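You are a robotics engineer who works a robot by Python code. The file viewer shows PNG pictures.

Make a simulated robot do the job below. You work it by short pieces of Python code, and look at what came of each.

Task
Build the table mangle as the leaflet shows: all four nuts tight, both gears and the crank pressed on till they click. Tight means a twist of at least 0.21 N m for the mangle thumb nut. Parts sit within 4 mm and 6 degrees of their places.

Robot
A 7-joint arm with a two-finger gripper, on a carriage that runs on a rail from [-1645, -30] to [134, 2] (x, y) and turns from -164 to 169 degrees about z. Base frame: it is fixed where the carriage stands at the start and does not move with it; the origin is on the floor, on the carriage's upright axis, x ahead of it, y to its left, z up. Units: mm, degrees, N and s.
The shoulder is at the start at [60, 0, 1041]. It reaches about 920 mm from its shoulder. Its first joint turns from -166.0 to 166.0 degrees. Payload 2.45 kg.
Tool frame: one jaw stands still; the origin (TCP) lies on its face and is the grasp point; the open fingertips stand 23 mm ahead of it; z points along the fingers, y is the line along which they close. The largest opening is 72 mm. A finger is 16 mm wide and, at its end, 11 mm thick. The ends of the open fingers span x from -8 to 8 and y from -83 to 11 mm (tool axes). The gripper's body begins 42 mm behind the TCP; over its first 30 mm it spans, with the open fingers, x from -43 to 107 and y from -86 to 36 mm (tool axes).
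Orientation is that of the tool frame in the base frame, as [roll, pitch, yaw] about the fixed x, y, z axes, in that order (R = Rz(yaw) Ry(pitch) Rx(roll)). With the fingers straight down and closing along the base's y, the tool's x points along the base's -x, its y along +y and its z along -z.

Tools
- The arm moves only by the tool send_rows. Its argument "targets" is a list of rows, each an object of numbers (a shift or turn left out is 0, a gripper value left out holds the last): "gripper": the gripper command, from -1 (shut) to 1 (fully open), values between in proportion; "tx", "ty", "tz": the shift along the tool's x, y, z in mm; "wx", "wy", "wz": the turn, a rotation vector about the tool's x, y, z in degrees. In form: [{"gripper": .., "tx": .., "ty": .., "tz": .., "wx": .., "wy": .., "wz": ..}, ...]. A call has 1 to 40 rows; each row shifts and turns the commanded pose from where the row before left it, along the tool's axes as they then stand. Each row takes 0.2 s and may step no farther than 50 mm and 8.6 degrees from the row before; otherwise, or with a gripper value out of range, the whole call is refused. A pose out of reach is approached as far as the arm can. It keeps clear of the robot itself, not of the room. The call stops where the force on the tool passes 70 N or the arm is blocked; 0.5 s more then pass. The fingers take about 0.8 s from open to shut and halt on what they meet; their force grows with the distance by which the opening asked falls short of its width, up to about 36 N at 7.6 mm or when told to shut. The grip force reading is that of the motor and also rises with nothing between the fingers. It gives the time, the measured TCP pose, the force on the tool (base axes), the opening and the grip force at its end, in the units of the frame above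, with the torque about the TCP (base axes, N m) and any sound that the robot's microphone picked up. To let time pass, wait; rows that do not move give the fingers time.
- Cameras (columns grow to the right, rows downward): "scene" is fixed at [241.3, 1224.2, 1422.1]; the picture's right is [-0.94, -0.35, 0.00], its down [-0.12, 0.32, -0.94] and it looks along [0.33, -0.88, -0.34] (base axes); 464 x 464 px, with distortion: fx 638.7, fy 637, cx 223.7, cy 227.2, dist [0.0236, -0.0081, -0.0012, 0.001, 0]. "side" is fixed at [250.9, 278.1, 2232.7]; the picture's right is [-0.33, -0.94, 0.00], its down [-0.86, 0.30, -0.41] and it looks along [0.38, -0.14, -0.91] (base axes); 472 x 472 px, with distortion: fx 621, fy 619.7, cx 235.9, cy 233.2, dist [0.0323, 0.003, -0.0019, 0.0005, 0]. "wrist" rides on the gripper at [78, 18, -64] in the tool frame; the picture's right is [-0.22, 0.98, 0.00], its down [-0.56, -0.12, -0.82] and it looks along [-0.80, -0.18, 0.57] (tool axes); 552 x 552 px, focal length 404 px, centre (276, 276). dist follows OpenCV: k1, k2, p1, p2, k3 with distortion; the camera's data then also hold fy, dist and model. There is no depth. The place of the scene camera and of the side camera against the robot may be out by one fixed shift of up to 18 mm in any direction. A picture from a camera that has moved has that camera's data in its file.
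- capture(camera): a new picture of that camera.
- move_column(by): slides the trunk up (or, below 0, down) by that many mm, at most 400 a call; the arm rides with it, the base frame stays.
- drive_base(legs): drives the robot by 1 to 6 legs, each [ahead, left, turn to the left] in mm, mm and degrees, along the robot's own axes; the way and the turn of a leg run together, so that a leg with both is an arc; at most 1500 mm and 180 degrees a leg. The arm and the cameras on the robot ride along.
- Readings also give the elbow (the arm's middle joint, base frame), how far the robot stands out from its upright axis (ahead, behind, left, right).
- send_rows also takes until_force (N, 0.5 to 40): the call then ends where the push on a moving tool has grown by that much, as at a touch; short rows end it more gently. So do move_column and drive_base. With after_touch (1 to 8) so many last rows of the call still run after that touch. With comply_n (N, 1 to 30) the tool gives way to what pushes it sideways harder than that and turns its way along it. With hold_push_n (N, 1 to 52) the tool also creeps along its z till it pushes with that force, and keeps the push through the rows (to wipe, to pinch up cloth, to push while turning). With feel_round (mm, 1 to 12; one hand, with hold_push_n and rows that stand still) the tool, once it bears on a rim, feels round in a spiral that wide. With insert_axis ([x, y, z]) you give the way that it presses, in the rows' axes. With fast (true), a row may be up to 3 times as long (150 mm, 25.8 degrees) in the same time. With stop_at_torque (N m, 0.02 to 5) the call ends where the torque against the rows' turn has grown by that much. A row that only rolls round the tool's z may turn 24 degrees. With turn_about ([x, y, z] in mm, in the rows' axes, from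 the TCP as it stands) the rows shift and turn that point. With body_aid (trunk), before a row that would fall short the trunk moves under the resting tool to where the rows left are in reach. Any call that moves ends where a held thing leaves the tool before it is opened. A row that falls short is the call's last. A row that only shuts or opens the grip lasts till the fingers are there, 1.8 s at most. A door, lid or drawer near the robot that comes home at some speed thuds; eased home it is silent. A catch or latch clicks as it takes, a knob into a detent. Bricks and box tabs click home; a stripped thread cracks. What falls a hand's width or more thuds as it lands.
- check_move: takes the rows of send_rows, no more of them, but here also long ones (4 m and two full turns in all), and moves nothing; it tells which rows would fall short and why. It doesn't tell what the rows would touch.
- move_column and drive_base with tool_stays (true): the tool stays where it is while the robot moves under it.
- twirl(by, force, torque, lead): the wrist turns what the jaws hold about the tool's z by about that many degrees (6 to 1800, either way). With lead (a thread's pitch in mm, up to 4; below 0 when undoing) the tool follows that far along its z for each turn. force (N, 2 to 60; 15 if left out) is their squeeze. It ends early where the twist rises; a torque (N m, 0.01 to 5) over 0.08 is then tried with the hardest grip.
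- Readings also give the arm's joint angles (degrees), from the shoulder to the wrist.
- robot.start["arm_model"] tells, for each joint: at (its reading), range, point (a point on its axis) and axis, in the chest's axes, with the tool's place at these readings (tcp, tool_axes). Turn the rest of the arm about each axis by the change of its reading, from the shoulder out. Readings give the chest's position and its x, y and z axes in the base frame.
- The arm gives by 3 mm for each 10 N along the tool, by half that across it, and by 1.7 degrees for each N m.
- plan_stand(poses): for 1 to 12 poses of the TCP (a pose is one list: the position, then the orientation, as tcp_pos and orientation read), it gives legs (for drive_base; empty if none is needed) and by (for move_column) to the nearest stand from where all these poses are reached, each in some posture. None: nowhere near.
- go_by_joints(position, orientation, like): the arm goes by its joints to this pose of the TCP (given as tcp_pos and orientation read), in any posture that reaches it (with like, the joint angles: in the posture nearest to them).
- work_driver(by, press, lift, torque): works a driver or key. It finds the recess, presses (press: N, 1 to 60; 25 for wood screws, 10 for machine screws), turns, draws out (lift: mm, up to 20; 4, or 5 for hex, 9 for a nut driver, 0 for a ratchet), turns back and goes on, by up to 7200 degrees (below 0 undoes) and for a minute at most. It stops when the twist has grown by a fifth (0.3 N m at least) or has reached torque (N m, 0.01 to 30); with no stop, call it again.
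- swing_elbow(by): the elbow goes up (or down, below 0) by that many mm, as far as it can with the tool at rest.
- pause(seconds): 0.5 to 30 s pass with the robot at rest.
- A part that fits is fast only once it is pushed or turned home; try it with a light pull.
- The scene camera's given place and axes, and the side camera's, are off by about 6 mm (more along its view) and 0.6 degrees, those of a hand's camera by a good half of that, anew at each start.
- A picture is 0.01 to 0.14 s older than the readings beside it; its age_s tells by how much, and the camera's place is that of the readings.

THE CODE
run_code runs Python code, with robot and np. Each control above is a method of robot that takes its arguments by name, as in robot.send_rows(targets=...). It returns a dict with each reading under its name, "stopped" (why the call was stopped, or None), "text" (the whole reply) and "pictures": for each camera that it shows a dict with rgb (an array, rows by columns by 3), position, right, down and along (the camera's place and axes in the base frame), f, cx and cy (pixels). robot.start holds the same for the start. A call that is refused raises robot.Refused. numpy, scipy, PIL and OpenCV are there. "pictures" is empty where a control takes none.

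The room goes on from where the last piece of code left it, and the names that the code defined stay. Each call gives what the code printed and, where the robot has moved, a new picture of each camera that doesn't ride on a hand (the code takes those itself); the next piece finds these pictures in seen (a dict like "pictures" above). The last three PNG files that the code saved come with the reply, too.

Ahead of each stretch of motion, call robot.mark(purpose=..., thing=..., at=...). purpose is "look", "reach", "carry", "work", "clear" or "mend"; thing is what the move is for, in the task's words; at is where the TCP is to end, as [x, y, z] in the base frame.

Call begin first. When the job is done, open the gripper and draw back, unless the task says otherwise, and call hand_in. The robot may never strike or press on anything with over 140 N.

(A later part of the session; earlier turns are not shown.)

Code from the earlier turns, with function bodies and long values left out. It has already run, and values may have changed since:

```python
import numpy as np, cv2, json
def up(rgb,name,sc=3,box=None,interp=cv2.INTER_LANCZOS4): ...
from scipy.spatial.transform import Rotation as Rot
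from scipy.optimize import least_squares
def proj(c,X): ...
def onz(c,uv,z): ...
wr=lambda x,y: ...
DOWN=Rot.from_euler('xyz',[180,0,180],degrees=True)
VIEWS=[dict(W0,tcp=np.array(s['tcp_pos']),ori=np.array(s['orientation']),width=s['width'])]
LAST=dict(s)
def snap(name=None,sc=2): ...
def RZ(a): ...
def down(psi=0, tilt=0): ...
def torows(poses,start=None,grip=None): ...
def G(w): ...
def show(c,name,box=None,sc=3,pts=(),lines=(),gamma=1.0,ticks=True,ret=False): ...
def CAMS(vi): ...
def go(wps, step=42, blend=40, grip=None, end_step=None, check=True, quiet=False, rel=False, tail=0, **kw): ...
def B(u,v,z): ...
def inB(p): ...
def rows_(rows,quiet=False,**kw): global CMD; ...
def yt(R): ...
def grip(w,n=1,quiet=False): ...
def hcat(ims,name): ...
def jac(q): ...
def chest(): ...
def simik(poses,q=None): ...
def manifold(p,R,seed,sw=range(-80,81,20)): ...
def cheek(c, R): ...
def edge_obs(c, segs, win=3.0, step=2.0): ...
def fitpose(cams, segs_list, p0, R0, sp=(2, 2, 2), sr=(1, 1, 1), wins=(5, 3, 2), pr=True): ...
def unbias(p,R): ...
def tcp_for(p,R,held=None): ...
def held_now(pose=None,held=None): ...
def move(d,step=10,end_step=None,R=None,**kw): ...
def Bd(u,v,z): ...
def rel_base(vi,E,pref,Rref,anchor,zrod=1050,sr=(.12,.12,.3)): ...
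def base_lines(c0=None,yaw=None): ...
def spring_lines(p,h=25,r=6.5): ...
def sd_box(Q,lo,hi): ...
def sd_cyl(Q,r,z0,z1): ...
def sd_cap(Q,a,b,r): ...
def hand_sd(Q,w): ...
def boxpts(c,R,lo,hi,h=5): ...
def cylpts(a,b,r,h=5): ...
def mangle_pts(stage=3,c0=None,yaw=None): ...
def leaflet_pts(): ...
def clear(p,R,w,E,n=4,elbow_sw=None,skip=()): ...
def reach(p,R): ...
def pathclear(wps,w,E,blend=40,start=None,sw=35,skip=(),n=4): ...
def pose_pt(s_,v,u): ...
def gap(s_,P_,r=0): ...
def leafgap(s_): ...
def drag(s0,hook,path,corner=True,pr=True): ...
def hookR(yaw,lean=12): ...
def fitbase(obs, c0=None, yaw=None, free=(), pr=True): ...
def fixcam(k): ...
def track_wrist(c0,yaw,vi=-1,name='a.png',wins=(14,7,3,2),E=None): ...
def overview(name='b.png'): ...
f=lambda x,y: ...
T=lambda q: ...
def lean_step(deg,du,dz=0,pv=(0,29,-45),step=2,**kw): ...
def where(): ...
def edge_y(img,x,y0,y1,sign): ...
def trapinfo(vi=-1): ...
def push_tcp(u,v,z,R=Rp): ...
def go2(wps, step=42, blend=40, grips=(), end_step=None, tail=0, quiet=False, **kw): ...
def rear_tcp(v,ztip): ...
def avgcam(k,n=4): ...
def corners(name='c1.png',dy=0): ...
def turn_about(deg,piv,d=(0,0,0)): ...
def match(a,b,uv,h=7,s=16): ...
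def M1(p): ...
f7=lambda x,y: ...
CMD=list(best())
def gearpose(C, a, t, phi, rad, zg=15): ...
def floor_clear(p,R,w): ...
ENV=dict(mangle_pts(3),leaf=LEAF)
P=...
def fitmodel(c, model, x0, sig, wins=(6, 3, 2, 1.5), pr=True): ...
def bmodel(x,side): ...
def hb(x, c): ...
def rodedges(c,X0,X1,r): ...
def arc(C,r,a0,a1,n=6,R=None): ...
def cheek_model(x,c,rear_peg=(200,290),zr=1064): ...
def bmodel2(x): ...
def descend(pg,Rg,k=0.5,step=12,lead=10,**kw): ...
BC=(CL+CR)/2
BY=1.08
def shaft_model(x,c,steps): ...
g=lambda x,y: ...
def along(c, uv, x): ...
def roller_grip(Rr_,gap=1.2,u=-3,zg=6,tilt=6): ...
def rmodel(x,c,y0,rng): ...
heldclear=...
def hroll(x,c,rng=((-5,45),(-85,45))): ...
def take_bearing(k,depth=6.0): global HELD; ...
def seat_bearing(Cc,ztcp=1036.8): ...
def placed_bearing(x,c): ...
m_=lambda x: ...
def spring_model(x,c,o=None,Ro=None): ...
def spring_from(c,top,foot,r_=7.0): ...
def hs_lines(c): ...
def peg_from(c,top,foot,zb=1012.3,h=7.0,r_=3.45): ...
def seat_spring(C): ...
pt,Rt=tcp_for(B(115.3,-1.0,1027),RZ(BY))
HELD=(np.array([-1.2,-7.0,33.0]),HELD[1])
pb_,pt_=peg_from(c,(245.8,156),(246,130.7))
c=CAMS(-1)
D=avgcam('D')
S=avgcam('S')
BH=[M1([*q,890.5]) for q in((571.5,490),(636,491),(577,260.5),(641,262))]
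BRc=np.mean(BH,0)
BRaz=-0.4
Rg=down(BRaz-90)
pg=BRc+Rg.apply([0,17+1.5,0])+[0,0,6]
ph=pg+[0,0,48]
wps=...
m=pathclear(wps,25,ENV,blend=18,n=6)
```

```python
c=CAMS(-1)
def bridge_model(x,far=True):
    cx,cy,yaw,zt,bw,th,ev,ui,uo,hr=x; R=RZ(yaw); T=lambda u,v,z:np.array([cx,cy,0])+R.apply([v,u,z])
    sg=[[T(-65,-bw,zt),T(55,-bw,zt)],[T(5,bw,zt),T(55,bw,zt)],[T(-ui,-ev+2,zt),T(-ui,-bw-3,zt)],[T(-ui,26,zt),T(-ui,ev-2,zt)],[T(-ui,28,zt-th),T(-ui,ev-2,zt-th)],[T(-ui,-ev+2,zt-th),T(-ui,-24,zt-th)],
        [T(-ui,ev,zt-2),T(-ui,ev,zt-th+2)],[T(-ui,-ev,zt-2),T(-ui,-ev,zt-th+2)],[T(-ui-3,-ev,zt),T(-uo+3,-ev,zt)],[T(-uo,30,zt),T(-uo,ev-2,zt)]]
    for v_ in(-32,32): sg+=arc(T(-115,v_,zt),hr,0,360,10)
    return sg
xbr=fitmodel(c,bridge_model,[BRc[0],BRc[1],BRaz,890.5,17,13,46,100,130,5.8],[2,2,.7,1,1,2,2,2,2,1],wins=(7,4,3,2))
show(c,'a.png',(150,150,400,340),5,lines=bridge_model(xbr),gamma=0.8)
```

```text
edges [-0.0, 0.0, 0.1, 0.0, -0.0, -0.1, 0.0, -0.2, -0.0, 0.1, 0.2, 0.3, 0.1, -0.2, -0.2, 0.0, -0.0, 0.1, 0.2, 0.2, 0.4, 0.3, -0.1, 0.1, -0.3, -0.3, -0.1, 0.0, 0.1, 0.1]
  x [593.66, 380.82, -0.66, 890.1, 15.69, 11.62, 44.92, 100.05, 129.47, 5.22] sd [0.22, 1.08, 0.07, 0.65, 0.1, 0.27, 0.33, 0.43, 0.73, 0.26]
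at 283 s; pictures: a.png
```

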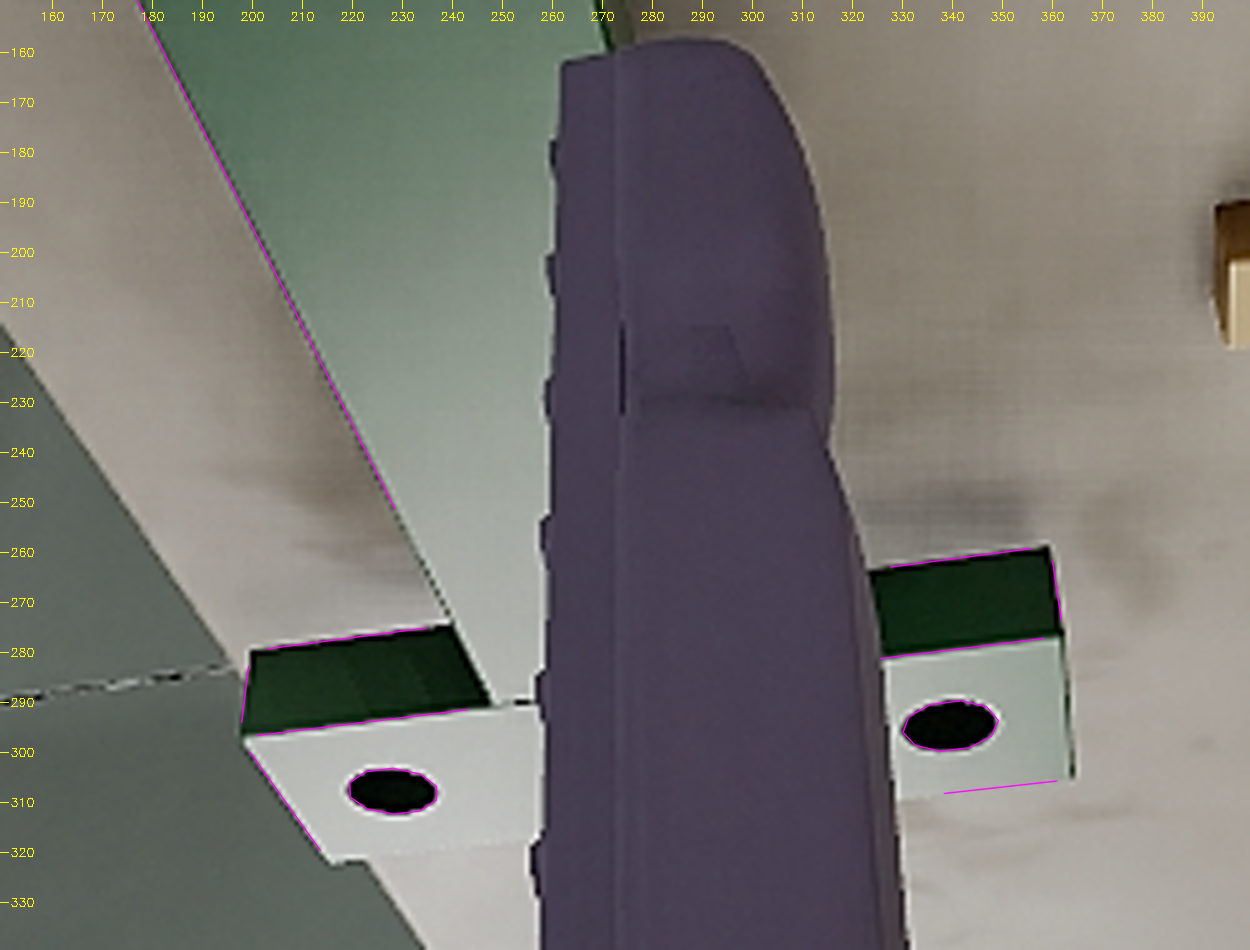

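```python
BRc=np.array([xbr[0],xbr[1],890.1]); BRaz=xbr[2]
Rg=down(BRaz-90); pg=BRc+Rg.apply([0,15.9+1.3,0])+[0,0,8]
r=go([(pg+[0.5,0,20],Rg),(pg,Rg)],step=14,blend=4,end_step=3,rel=True); v=snap(); c=CAMS(-1); show(c,'b2.png',None,1.5,gamma=0.8)
if np.linalg.norm(LAST['contact_force'])<4:
    r=rows_([dict(gripper=-1)]); v=snap(); c=CAMS(-1); o0=c['tR'].inv().apply(BRc-c['tp']); print('centre in tool',o0)
    HELD=(np.array([o0[0],-15.75,o0[2]]),c['tR'].inv()*RZ(c['tR'].apply([0,1,0])[1]*57.3))
    robot.mark(purpose='carry',thing='bridge',at=[float(x) for x in B(0,16,1059)])
    r=go([(CMD[0]+[0,0,60],CMD[1]),(np.array([660,300,1105.]),CMD[1])],step=36,blend=30,end_step=14)
    v=snap(); c=CAMS(-1); o,Ro=held_now(); x0=[o[0],o[1],Ro.as_euler('xyz',degrees=True)[2],o[2],*xbr[4:]]
    show(c,'a.png',None,2,lines=bridge_model(x0),gamma=0.8)
    S=avgcam('S'); show(S,'c2.png',(90,130,290,290),5,gamma=0.6,pts=[o+Ro.apply([v_,u_,0]) for u_ in(-115,115) for v_ in(-32,32)])
```

```text
t 284.0 F [-0.3, -0.3, 0.3] T [0.0, 0.03, 0.04] w 48.4 gf 0.0 q [-44.0, 52.5, -3.5, 91.4, -6.1, 42.1, 118.0] stop None
   at [611.6 379.1 899. ] cmd [610.6 381.1 898.1] dev [ 1.1 -2.   0.9] [0.07, 0.1, -0.37]
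   to aim [ 0.8 -1.5  0.9] [0.1, 0.06, -0.31] rows 5
view 100
t 284.8 F [-1.0, 0.1, -1.3] T [-0.04, 0.09, -0.04] w 31.6 gf 36.4 q [-44.0, 52.6, -3.5, 91.3, -6.1, 42.2, 118.0] stop None
   > mean force: [-0.46, -0.09, 0.04]
   at [611.8 379.5 898.6] cmd [610.6 381.1 898.1] dev [ 1.3 -1.6  0.5] [0.01, 0.17, -0.36]
view 101
centre in tool [  1.  -18.2   8.6]
t 286.9 F [0.5, 0.3, -5.5] T [-0.03, -0.07, 0.0] w 31.6 gf 35.7 q [-35.3, 34.4, -5.1, 86.5, -15.8, 69.4, 101.3] stop None
   at [ 663.   299.1 1101.4] cmd [ 660.  300. 1105.] dev [ 3.  -0.9 -3.6] [-0.02, -0.07, -0.39]
   to aim [ 3.  -0.9 -3.6] [-0.02, -0.07, -0.39] rows 8
view 102
at 287 s; pictures: scene, side, b2.png, a.png, c2.png
```

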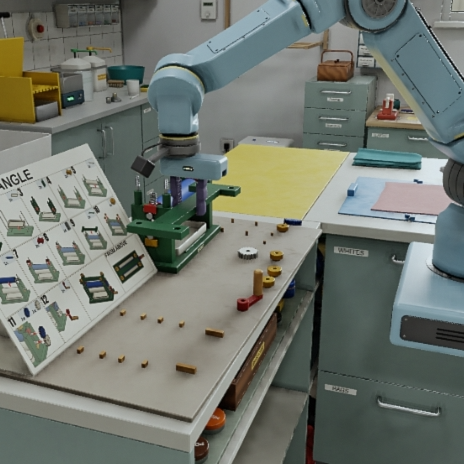

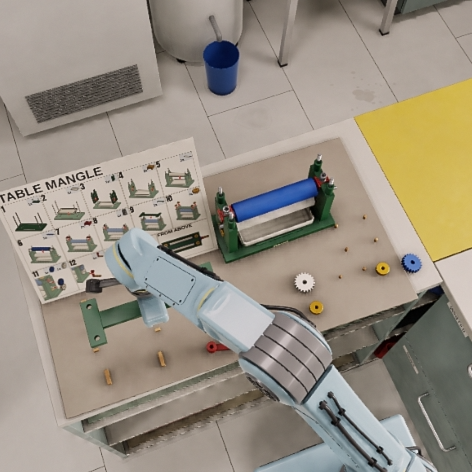

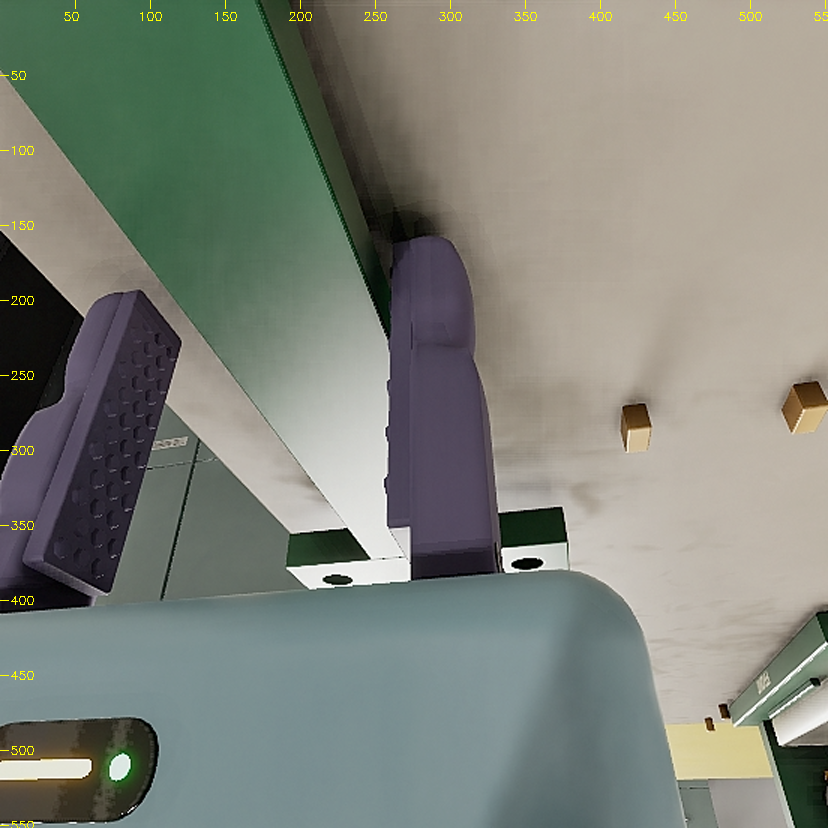

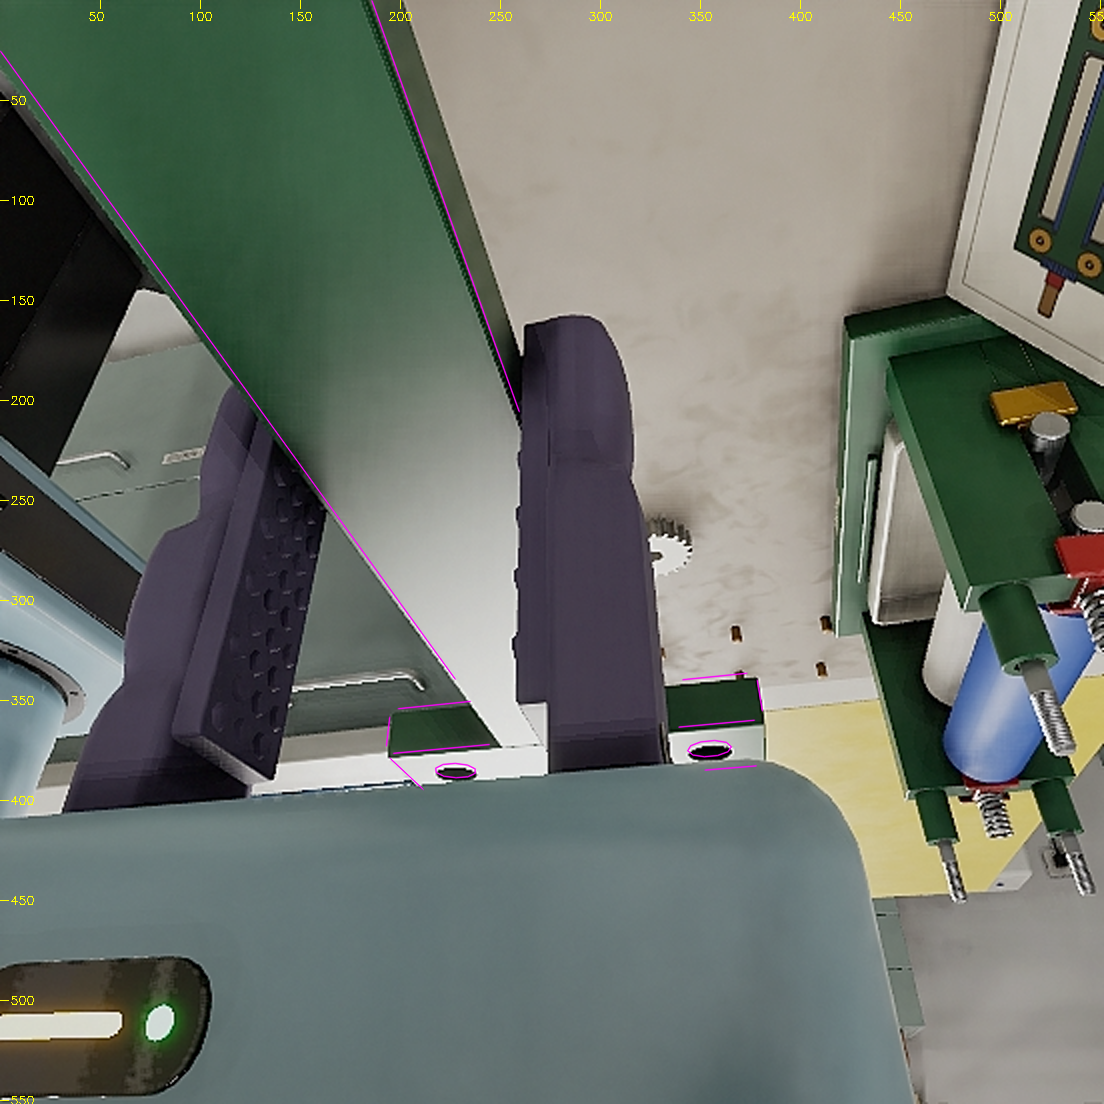

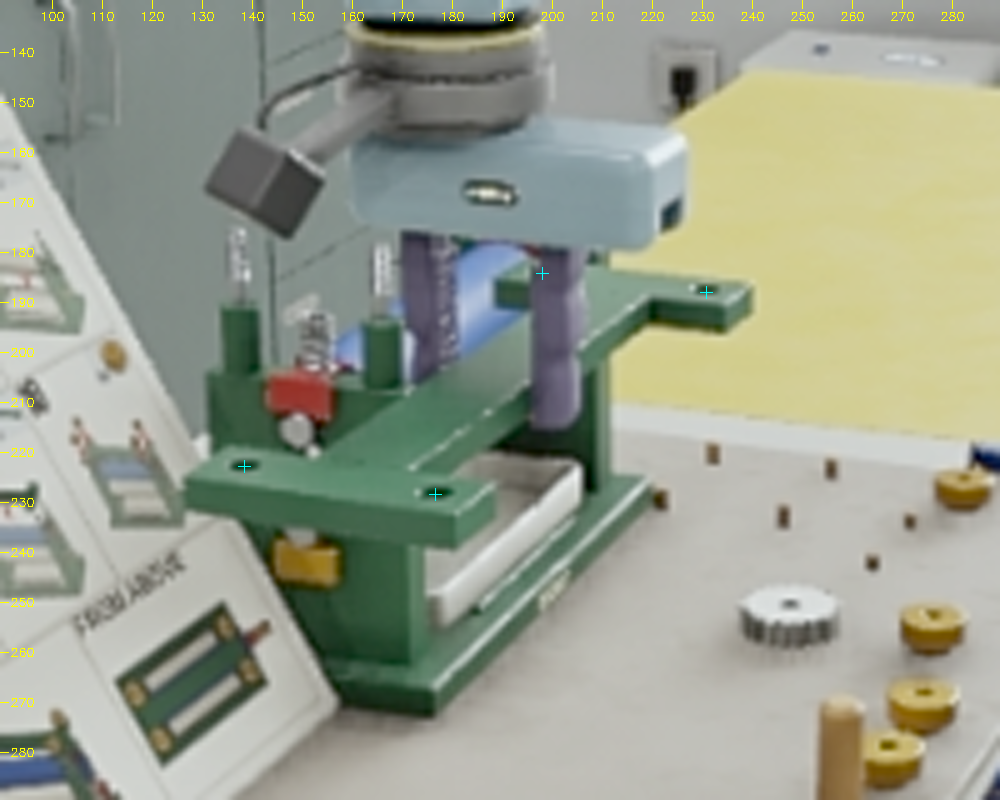

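```python
def bridge_held(x,c):
    hp,hR=HELD; o=c['tp']+c['tR'].apply(hp+x[:3]); R=c['tR']*Rot.from_rotvec(np.radians(x[3:6]))*hR; T=lambda u,v,z:o+R.apply([v,u,z]); bw,th,ev,ui,uo,hr=15.75,11.7,44.92,100.05,129.5,5.25
    sg=[[T(-65,-bw,0),T(40,-bw,0)],[T(20,bw,0),T(58,bw,0)],[T(-ui,-ev+2,0),T(-ui,-bw-3,0)],[T(-ui,24,0),T(-ui,ev-2,0)],[T(-ui,26,-th),T(-ui,ev-2,-th)],[T(-ui,-ev+2,-th),T(-ui,-24,-th)],
        [T(-ui,ev,-2),T(-ui,ev,-th+2)],[T(-ui,-ev,-2),T(-ui,-ev,-th+2)],[T(-ui-2,-ev,0),T(-uo+6,-ev,0)]]
    for v_ in(-32,32): sg+=arc(T(-115,v_,0),hr,0,360,10)
    return sg
xh=fitmodel(c,lambda x:bridge_held(x,c),[0,0,0,0,0,0],[1.2,.4,1.2,.5,.7,.5],wins=(5,3,2))
HELDb=(HELD[0]+xh[:3],Rot.from_rotvec(np.radians(xh[3:6]))*HELD[1]); print(HELDb[0])
def rods_model(x,c,which):
    R=RZ(x[2]); T=lambda u,v,z:np.array([x[0],x[1],0])+R.apply([v,u,z]); sg=[]
    for u,v in which: sg+=rodedges(c,T(u,v,1051),T(u,v,1065),3.95)
    return sg
Rr_=[(-115,-32),(-115,32)]; Ll_=[(115,-32),(115,32)]
vs=[(60,Rr_),(86,Rr_),(91,Rr_[:1]),(67,Ll_),(80,Ll_),(97,Ll_[:1]),(102,Rr_+Ll_[:1]),(71,Ll_+Rr_[1:]),(61,Rr_[:1]),(92,Rr_[:1]),(98,Ll_[:1])]
cs=[CAMS(i) for i,_ in vs]
xr_=fitmodel(cs,[(lambda x,c=c_,w=w:rods_model(x,c,w)) for c_,(_,w) in zip(cs,vs)],[BC[0],BC[1],BY],[2,2,.5],wins=(10,8,7))
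```

```text
edges [-0.0, -0.0, 0.0, 0.0, -0.2, -0.1, 0.2, -0.0, 0.0, 0.2, 0.3, 0.1, 0.0, -0.2, -0.3, 0.4, 0.4, 0.1, 0.3, 0.5, 0.6, 0.3, 0.4, -0.1, -0.3, 0.2, 0.4, 0.1, 0.2]
  x [-0.71, 0.2, -1.38, 0.12, 0.31, -0.02] sd [0.58, 0.08, 0.16, 0.13, 0.13, 0.07]
[  0.3 -15.6   7.2]
  edges [-2.2, -2.8, -1.4, -2.5]
  edges [0.0, -0.9, -0.2, 1.2]
  edges [-2.3, -1.5]
  edges [-0.3, -0.0, 2.6, -0.0]
  edges [-6.5, -6.1, 2.9, -3.3]
  edges [0.5, 1.3]
  edges [2.1, -5.5, 2.3, -5.8, 0.2, -0.2]
  edges [0.2, -0.0, 2.8, 0.1, 2.5, -5.0]
  edges [3.2, 2.2]
  edges [0.2, 0.7]
  edges [-6.5, -4.8]
  x [821.14, -23.17, 1.04] sd [0.13, 0.09, 0.02]
at 287 s; pictures: none, as the robot has not moved
```

```python
HELD=HELDb; BC=np.array([821.2,-23.2,0]); BY=1.04
pt,Rt=tcp_for(B(0,0,1088),RZ(BY)); off=np.array([1.0,-0.7,0])
wps=[(pt+[-40,70,26],Rt),(pt+[0,0,22],Rt),(pt,Rt)]
BP=dict(beam=lambda Q:sd_box(Q,(-16,-100,-12),(16,100,0)),endL=lambda Q:sd_box(Q,(-45,100,-12),(45,130,0)),endR=lambda Q:sd_box(Q,(-45,-130,-12),(45,-100,0)))
heldclear(wps,BP,ENV,blend=15)
r=go([(p-off,R) for p,R in wps],step=34,blend=15,end_step=3)
v=snap(); c=CAMS(-1); o,Ro=held_now(); print([inB(o+Ro.apply([v_,u_,-12])) for u_ in(-115,115) for v_ in(-32,32)])
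show(c,'a.png',(170,300,420,420),7,lines=sum([rodedges(c,B(-115,v_,1040),B(-115,v_,1069),4) for v_ in(-32,32)],[]),gamma=0.7)
S=avgcam('S',6); D=avgcam('D',6)
show(S,'c2.png',(115,130,225,220),10,gamma=0.6); show(D,'c1.png',(200,135,350,230),8,gamma=0.7)
```

```text
held clear [(7.5, ('endL', 'rodL'), np.float64(1.0)), (7.5, ('endR', 'rodR'), np.float64(1.0)), (19.2, ('beam', 'rodL'), np.float64(1.0)), (19.4, ('beam', 'rodR'), np.float64(1.0)), (38.7, ('endL', 'cheekL'), np.float64(1.0))]
t 288.0 F [0.1, -0.5, 0.6] T [0.06, 0.0, 0.0] w 0.0 gf 28.9 q [-30.8, 33.8, -5.9, 86.2, -15.6, 70.5, 95.6] stop stopped in row 4: the held thing left the tool; the commanded pose is now the measured one
   > heard: thud
   > stopped in row 4: the held thing left the tool; the commanded pose is now the measured one
   (cmd reset to measured)
   at [ 685.1  255.5 1109.5] cmd [ 685.1  255.5 1109.5] dev [0. 0. 0.] [0.0, 0.0, 0.0]
   to aim [-150.6  278.    14.3] [0.45, -0.06, -2.08] rows 14
view 103
[array([ 168.4, -182.7, 1089.4]), array([ 166.1, -118.7, 1089.4]), array([ 398.2, -174.3, 1091.2]), array([ 395.9, -110.4, 1091.2])]
at 288 s; pictures: scene, side, a.png, c2.png, c1.png
```

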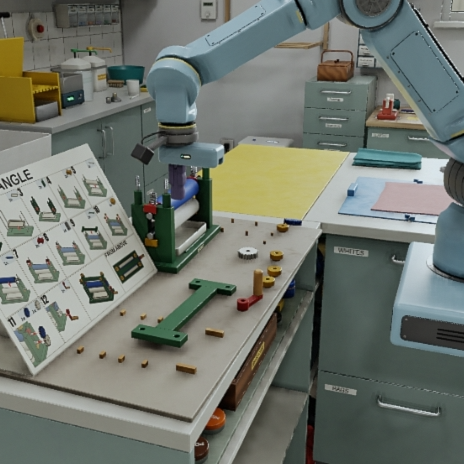

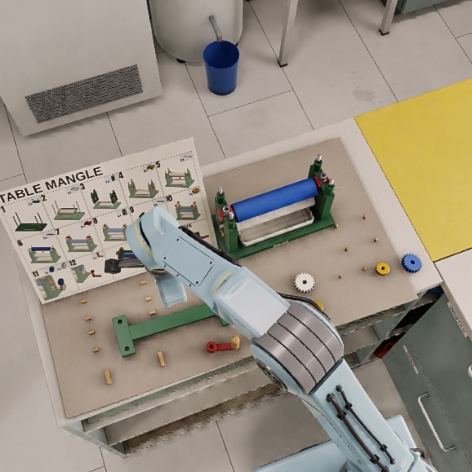

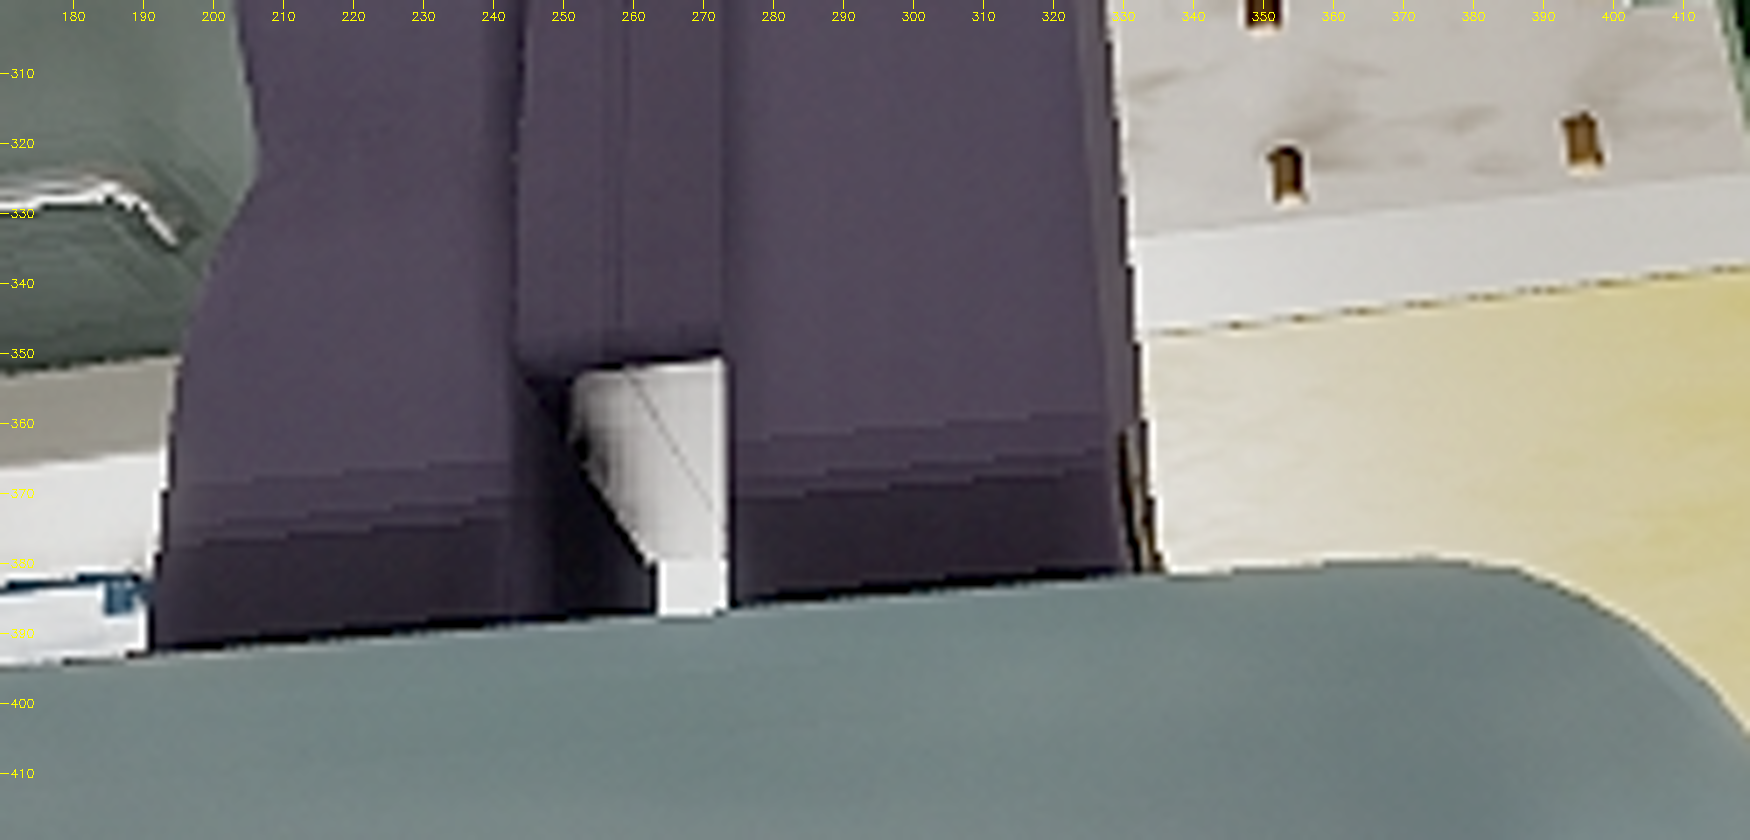

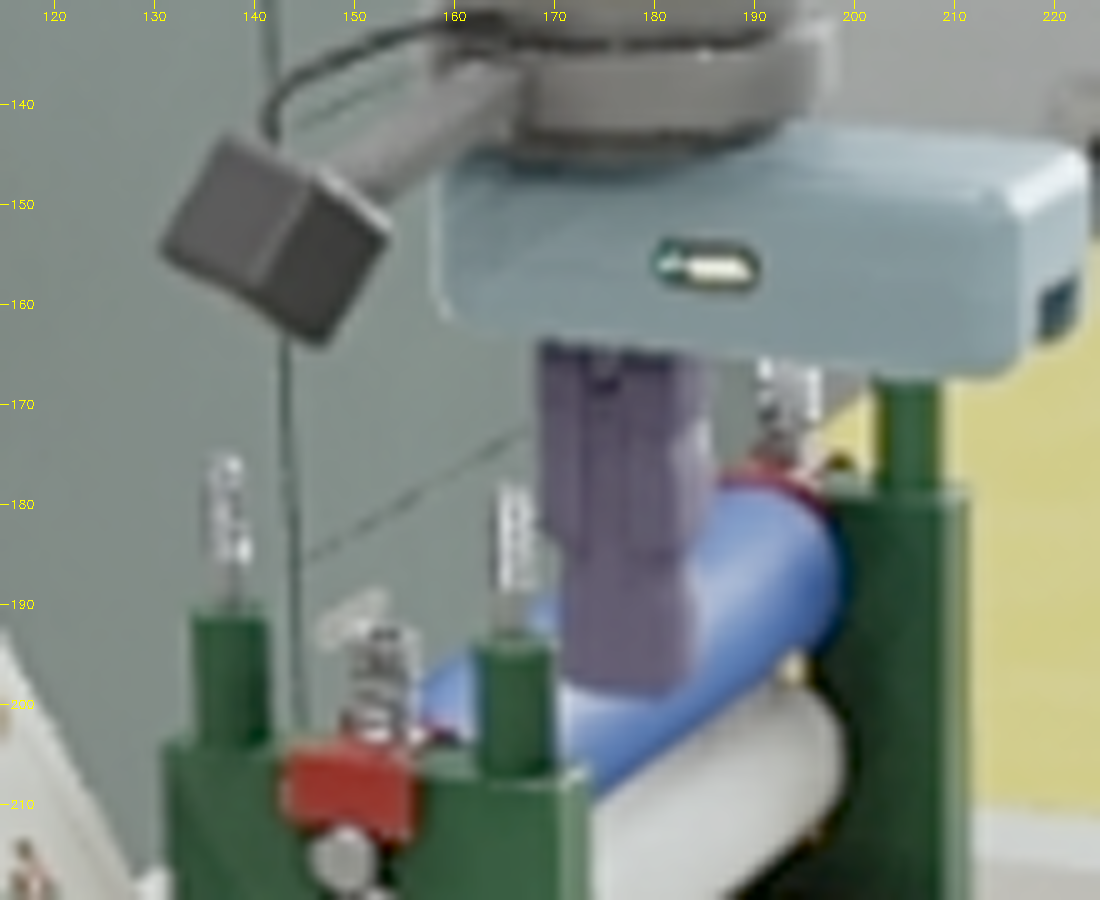

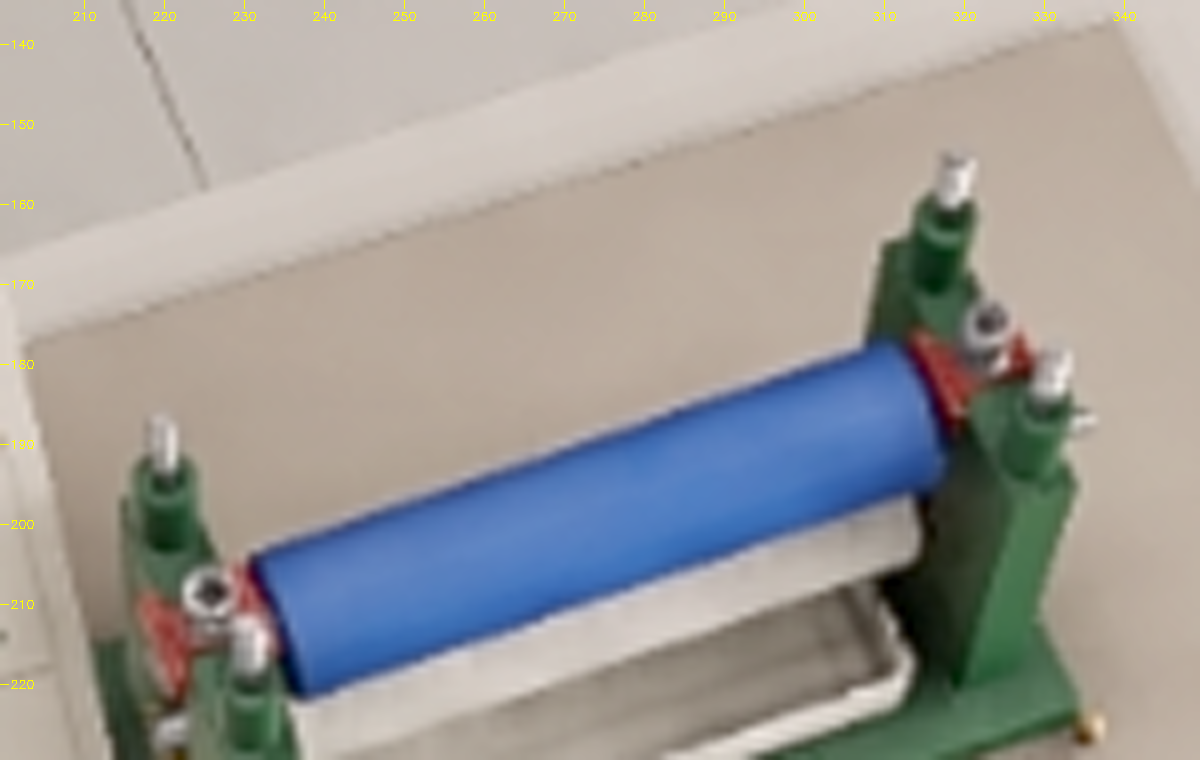

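```python
print(LAST['text'])
up(VIEWS[-1]['rgb'],'a.png',2)
show(S,'c2.png',(110,250,290,380),7,gamma=0.7); show(D,'c1.png',(95,270,275,380),7,gamma=0.8,pts=[P['hub']+[0,0,16],P['handle']+[0,0,60]])
```

```text
clock: 288.0
tcp_pos: [685.5, 256.1, 1109.5]
orientation: [179.9, -0.2, 88.9]
contact_force: [0.1, -0.5, 0.6]
ft_torque: [0.06, 0.0, 0.0]
width: 0.0
gripper_force: 28.9
joint angles: [-30.8, 33.8, -5.9, 86.2, -15.6, 70.5, 95.6]
elbow: [411.6, 132.4, 1418.0]
joints allow a turn about the tool's z of: [180.0, -300.0]
trunk travel left (down, up): [-586.0, 4.0]
robot x, y, heading: [129.9, -0.1, 0.0]
stands out: [611.0, 1986.0, 359.0, 219.0]
chest position: [128.5, 1.7, 1102.8]
chest axes: [[1.0, 0.0002, -0.0003], [-0.0002, 1.0, 0.0009], [0.0003, -0.0009, 1.0]]
heard: thud
stopped in row 4: the held thing left the tool; the commanded pose is now the measured one
at 288 s; pictures: a.png, c2.png, c1.png
```

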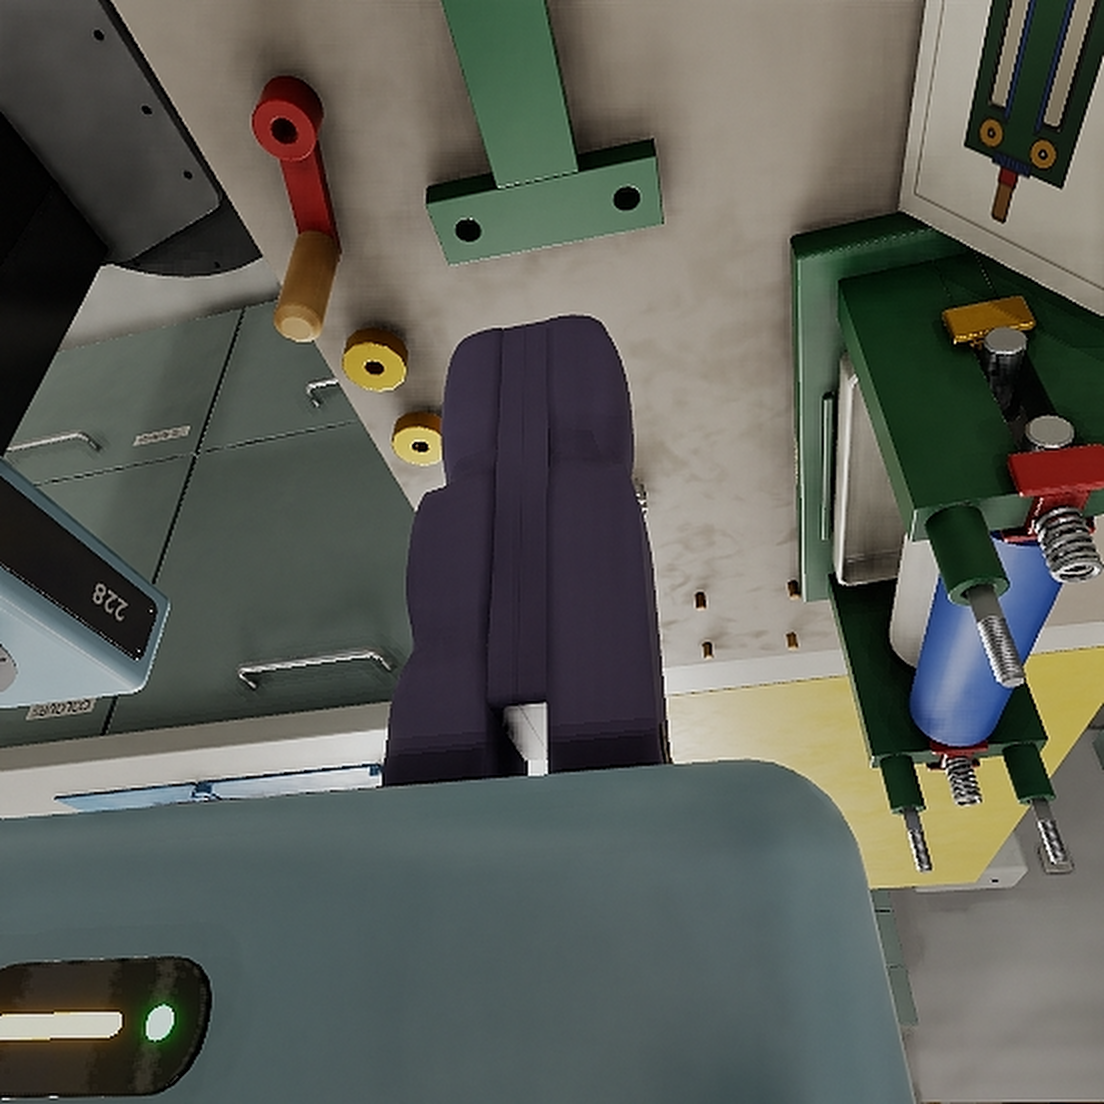

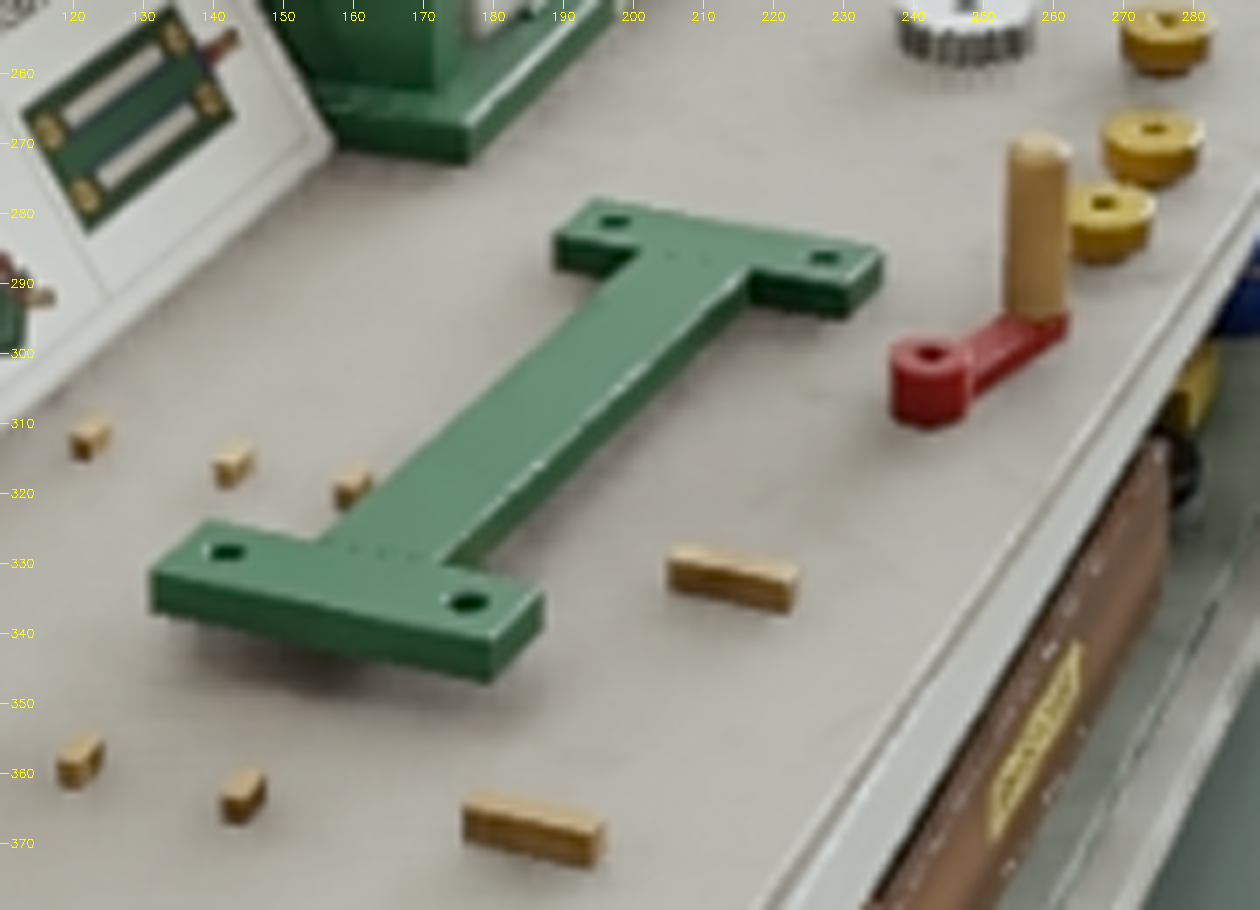

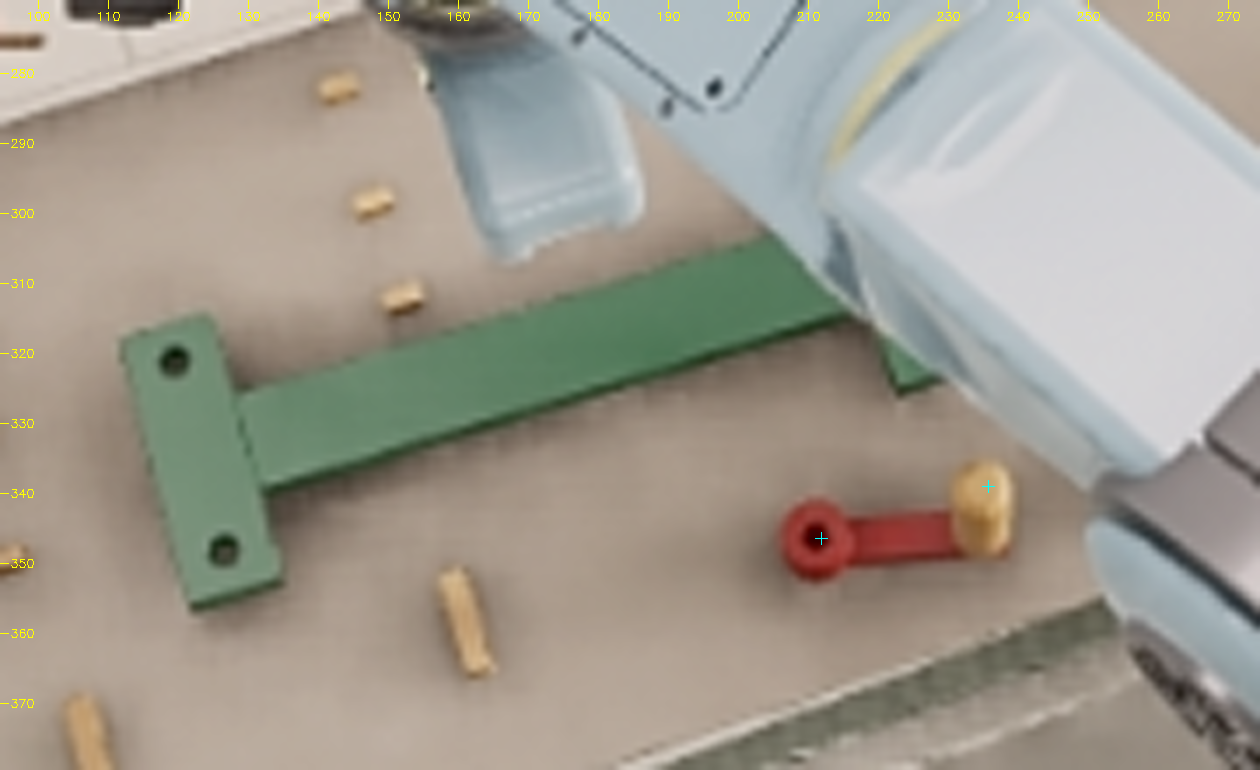

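```python
c=CAMS(-1)
dD=lambda x,y:np.array([95+(x+.5)/7-.5,270+(y+.5)/7-.5]); dS=lambda x,y:np.array([110+(x+.5)/7-.5,250+(y+.5)/7-.5])
ob=[(c,(-115,-32),wr(468,229),.5),(c,(-115,32),wr(627,197),.5),(c,(-130,-45),wr(450,266),.7),(c,(-130,45),wr(664,223),.7),(c,(-100,-45),wr(426,204),.7),(c,(-100,45),wr(655,157),.7),
    (D,(115,32),dD(174,360),.4),(D,(115,-32),dD(224,550),.4),(S,(115,32),dS(228,552),.4),(S,(115,-32),dS(467,601),.4),(S,(-115,32),dS(615,221),.4),(S,(-115,-32),dS(824,259),.4)]
def fb(x):
    R=Rot.from_rotvec(np.radians(x[3:])); return np.concatenate([(proj(cc,x[:3]+R.apply([v_,u_,0]))[0]-uv)/sg for cc,(u_,v_),uv,sg in ob])
sol=least_squares(fb,[655,275,888,0,0,0],loss='soft_l1'); print(sol.x.round(2),sol.fun.round(1)); xB=sol.x; RB_=Rot.from_rotvec(np.radians(xB[3:]))
print([(xB[:3]+RB_.apply([v_,u_,-12])).round(1) for u_ in(-130,130) for v_ in(-45,45)])
print('rests',[onz(D,dD(*q),875) for q in((403,299),(373,203))])
```

```text
[665.  268.  886.3   2.5   0.2  -1.5] [ 0.2  0.  -0.1 -0.  -0.8 -0.2  0.   0.5 -1.  -1.1  1.  -2.2  1.8 -0.3  1.7 -0.5 -0.1 -0.   0.7 -0.1 -0.  -0.2 -0.1 -1.3]
[array([616.5, 139.9, 868.8]), array([706.5, 137.5, 868.3]), array([623.5, 399.6, 880.3]), array([713.5, 397.1, 879.8])]
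rests [array([700.5, 310.2, 875. ]), array([734.9, 310.1, 875. ])]
at 288 s; pictures: none, as the robot has not moved
```

```python
BRc=xB[:3].copy(); Rg=RB_*down(-90); pg=BRc+Rg.apply([0,15.8+1.3,-8.7]); ph=pg+[0,0,42]
robot.mark(purpose='mend',thing='bridge',at=[float(x) for x in pg])
r=go([(ph+[0,0,40],Rg),(ph,Rg)],step=36,blend=20,end_step=5,grip=G(48))
v=snap(); c=CAMS(-1)
def bridge_free(x,c,near=True):
    o=BRc+x[:3]; R=Rot.from_rotvec(np.radians(x[3:6]))*RB_; T=lambda u,v,z:o+R.apply([v,u,z]); bw,th,ev,ui,uo,hr=15.75,11.7,44.92,100.05,129.5,5.25
    sg=[[T(-65,-bw,0),T(55,-bw,0)],[T(10,bw,0),T(55,bw,0)],[T(-ui,-ev+2,0),T(-ui,-bw-3,0)],[T(-ui,28,0),T(-ui,ev-2,0)],[T(-ui,28,-th),T(-ui,ev-2,-th)],[T(-ui,-ev+2,-th),T(-ui,-24,-th)],
        [T(-ui,ev,-2),T(-ui,ev,-th+2)],[T(-ui,-ev,-2),T(-ui,-ev,-th+2)],[T(-ui-3,-ev,0),T(-uo+3,-ev,0)],[T(-uo,30,0),T(-uo,ev-2,0)]]
    for v_ in(-32,32): sg+=arc(T(-115,v_,0),hr,0,360,10)
    return sg
xf=fitmodel(c,lambda x:bridge_free(x,c),[0]*6,[1.5,1.5,1,.4,.8,.5],wins=(7,4,3,2))
show(c,'a.png',None,2,lines=bridge_free(xf,c),gamma=0.8)
```

```text
t 289.8 F [-0.1, -0.3, -0.2] T [0.03, -0.01, -0.01] w 48.6 gf 0.1 q [-30.0, 47.6, -3.8, 94.0, -3.4, 44.2, 101.0] stop None
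   at [680.6 267.3 938. ] cmd [682.2 267.1 936.9] dev [-1.5  0.2  1.1] [-0.23, 0.04, 0.17]
   to aim [-1.5  0.2  1.1] [-0.23, 0.04, 0.17] rows 7
view 104
  edges [-0.0, -0.0, -0.0, -0.1, -0.0, 0.1, 0.1, 0.3, 0.1, -0.1, 0.6, 0.7, 0.5, -0.0, -0.6, -0.2, 0.2, 0.4, 0.4, 0.6, 0.1, 0.4, 0.6, 0.2, -0.3, -0.3, 0.3, 0.4, 0.4, 0.2]
  x [-1.95, 0.07, 0.67, 0.18, -0.38, 0.2] sd [0.11, 0.59, 0.28, 0.19, 0.18, 0.09]
at 290 s; pictures: scene, side, a.png
```

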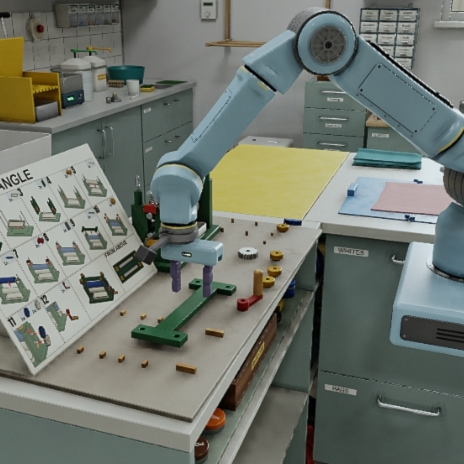

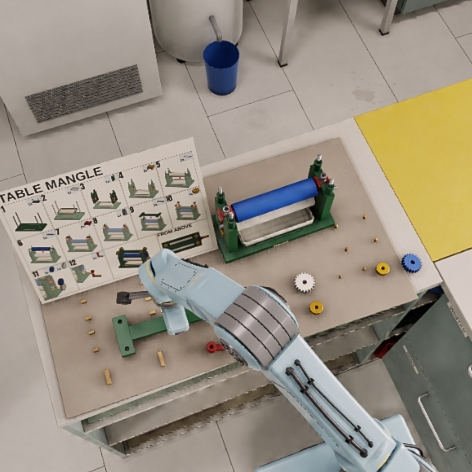

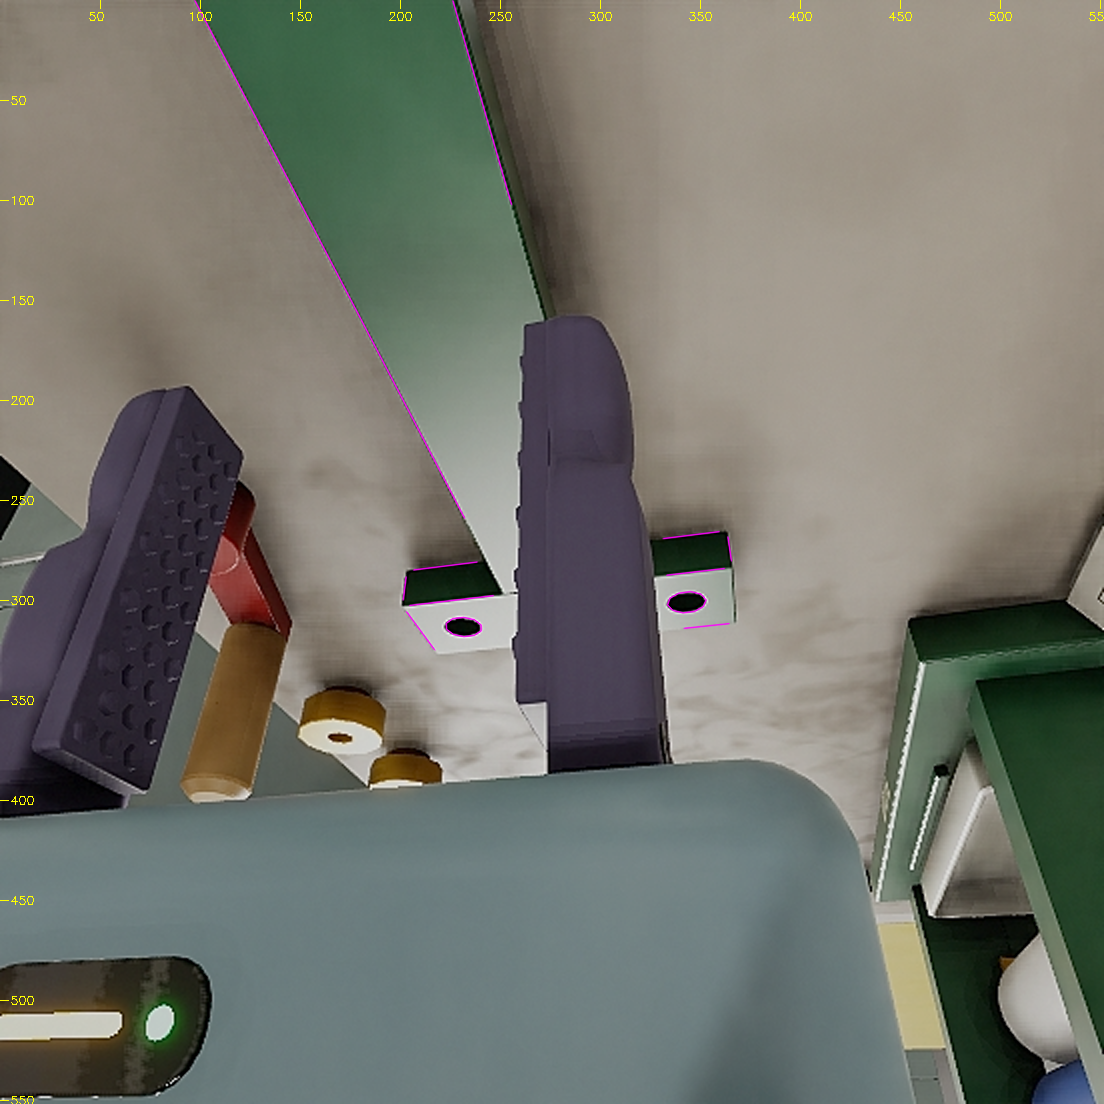

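```python
import inspect
c=snap(); show(c,'a.png',sc=2,lines=bridge_free(xf,c))
print(LAST['text'])
```

```text
view 105
clock: 289.8
tcp_pos: [680.5, 267.3, 937.2]
orientation: [-179.7, -2.3, 88.6]
contact_force: [-0.1, -0.3, -0.2]
ft_torque: [0.03, -0.01, -0.01]
width: 48.6
gripper_force: 0.1
joint angles: [-30.0, 47.6, -3.8, 94.0, -3.4, 44.2, 101.0]
elbow: [471.7, 163.2, 1348.2]
joints allow a turn about the tool's z of: [170.0, -310.0]
trunk travel left (down, up): [-586.0, 4.0]
robot x, y, heading: [130.0, -0.1, 0.0]
stands out: [614.0, 1986.0, 370.0, 219.0]
chest position: [127.5, 2.5, 1103.6]
chest axes: [[1.0, 0.0001, 0.0], [-0.0001, 1.0, -0.0001], [0.0, 0.0001, 1.0]]
at 290 s; pictures: a.png
```

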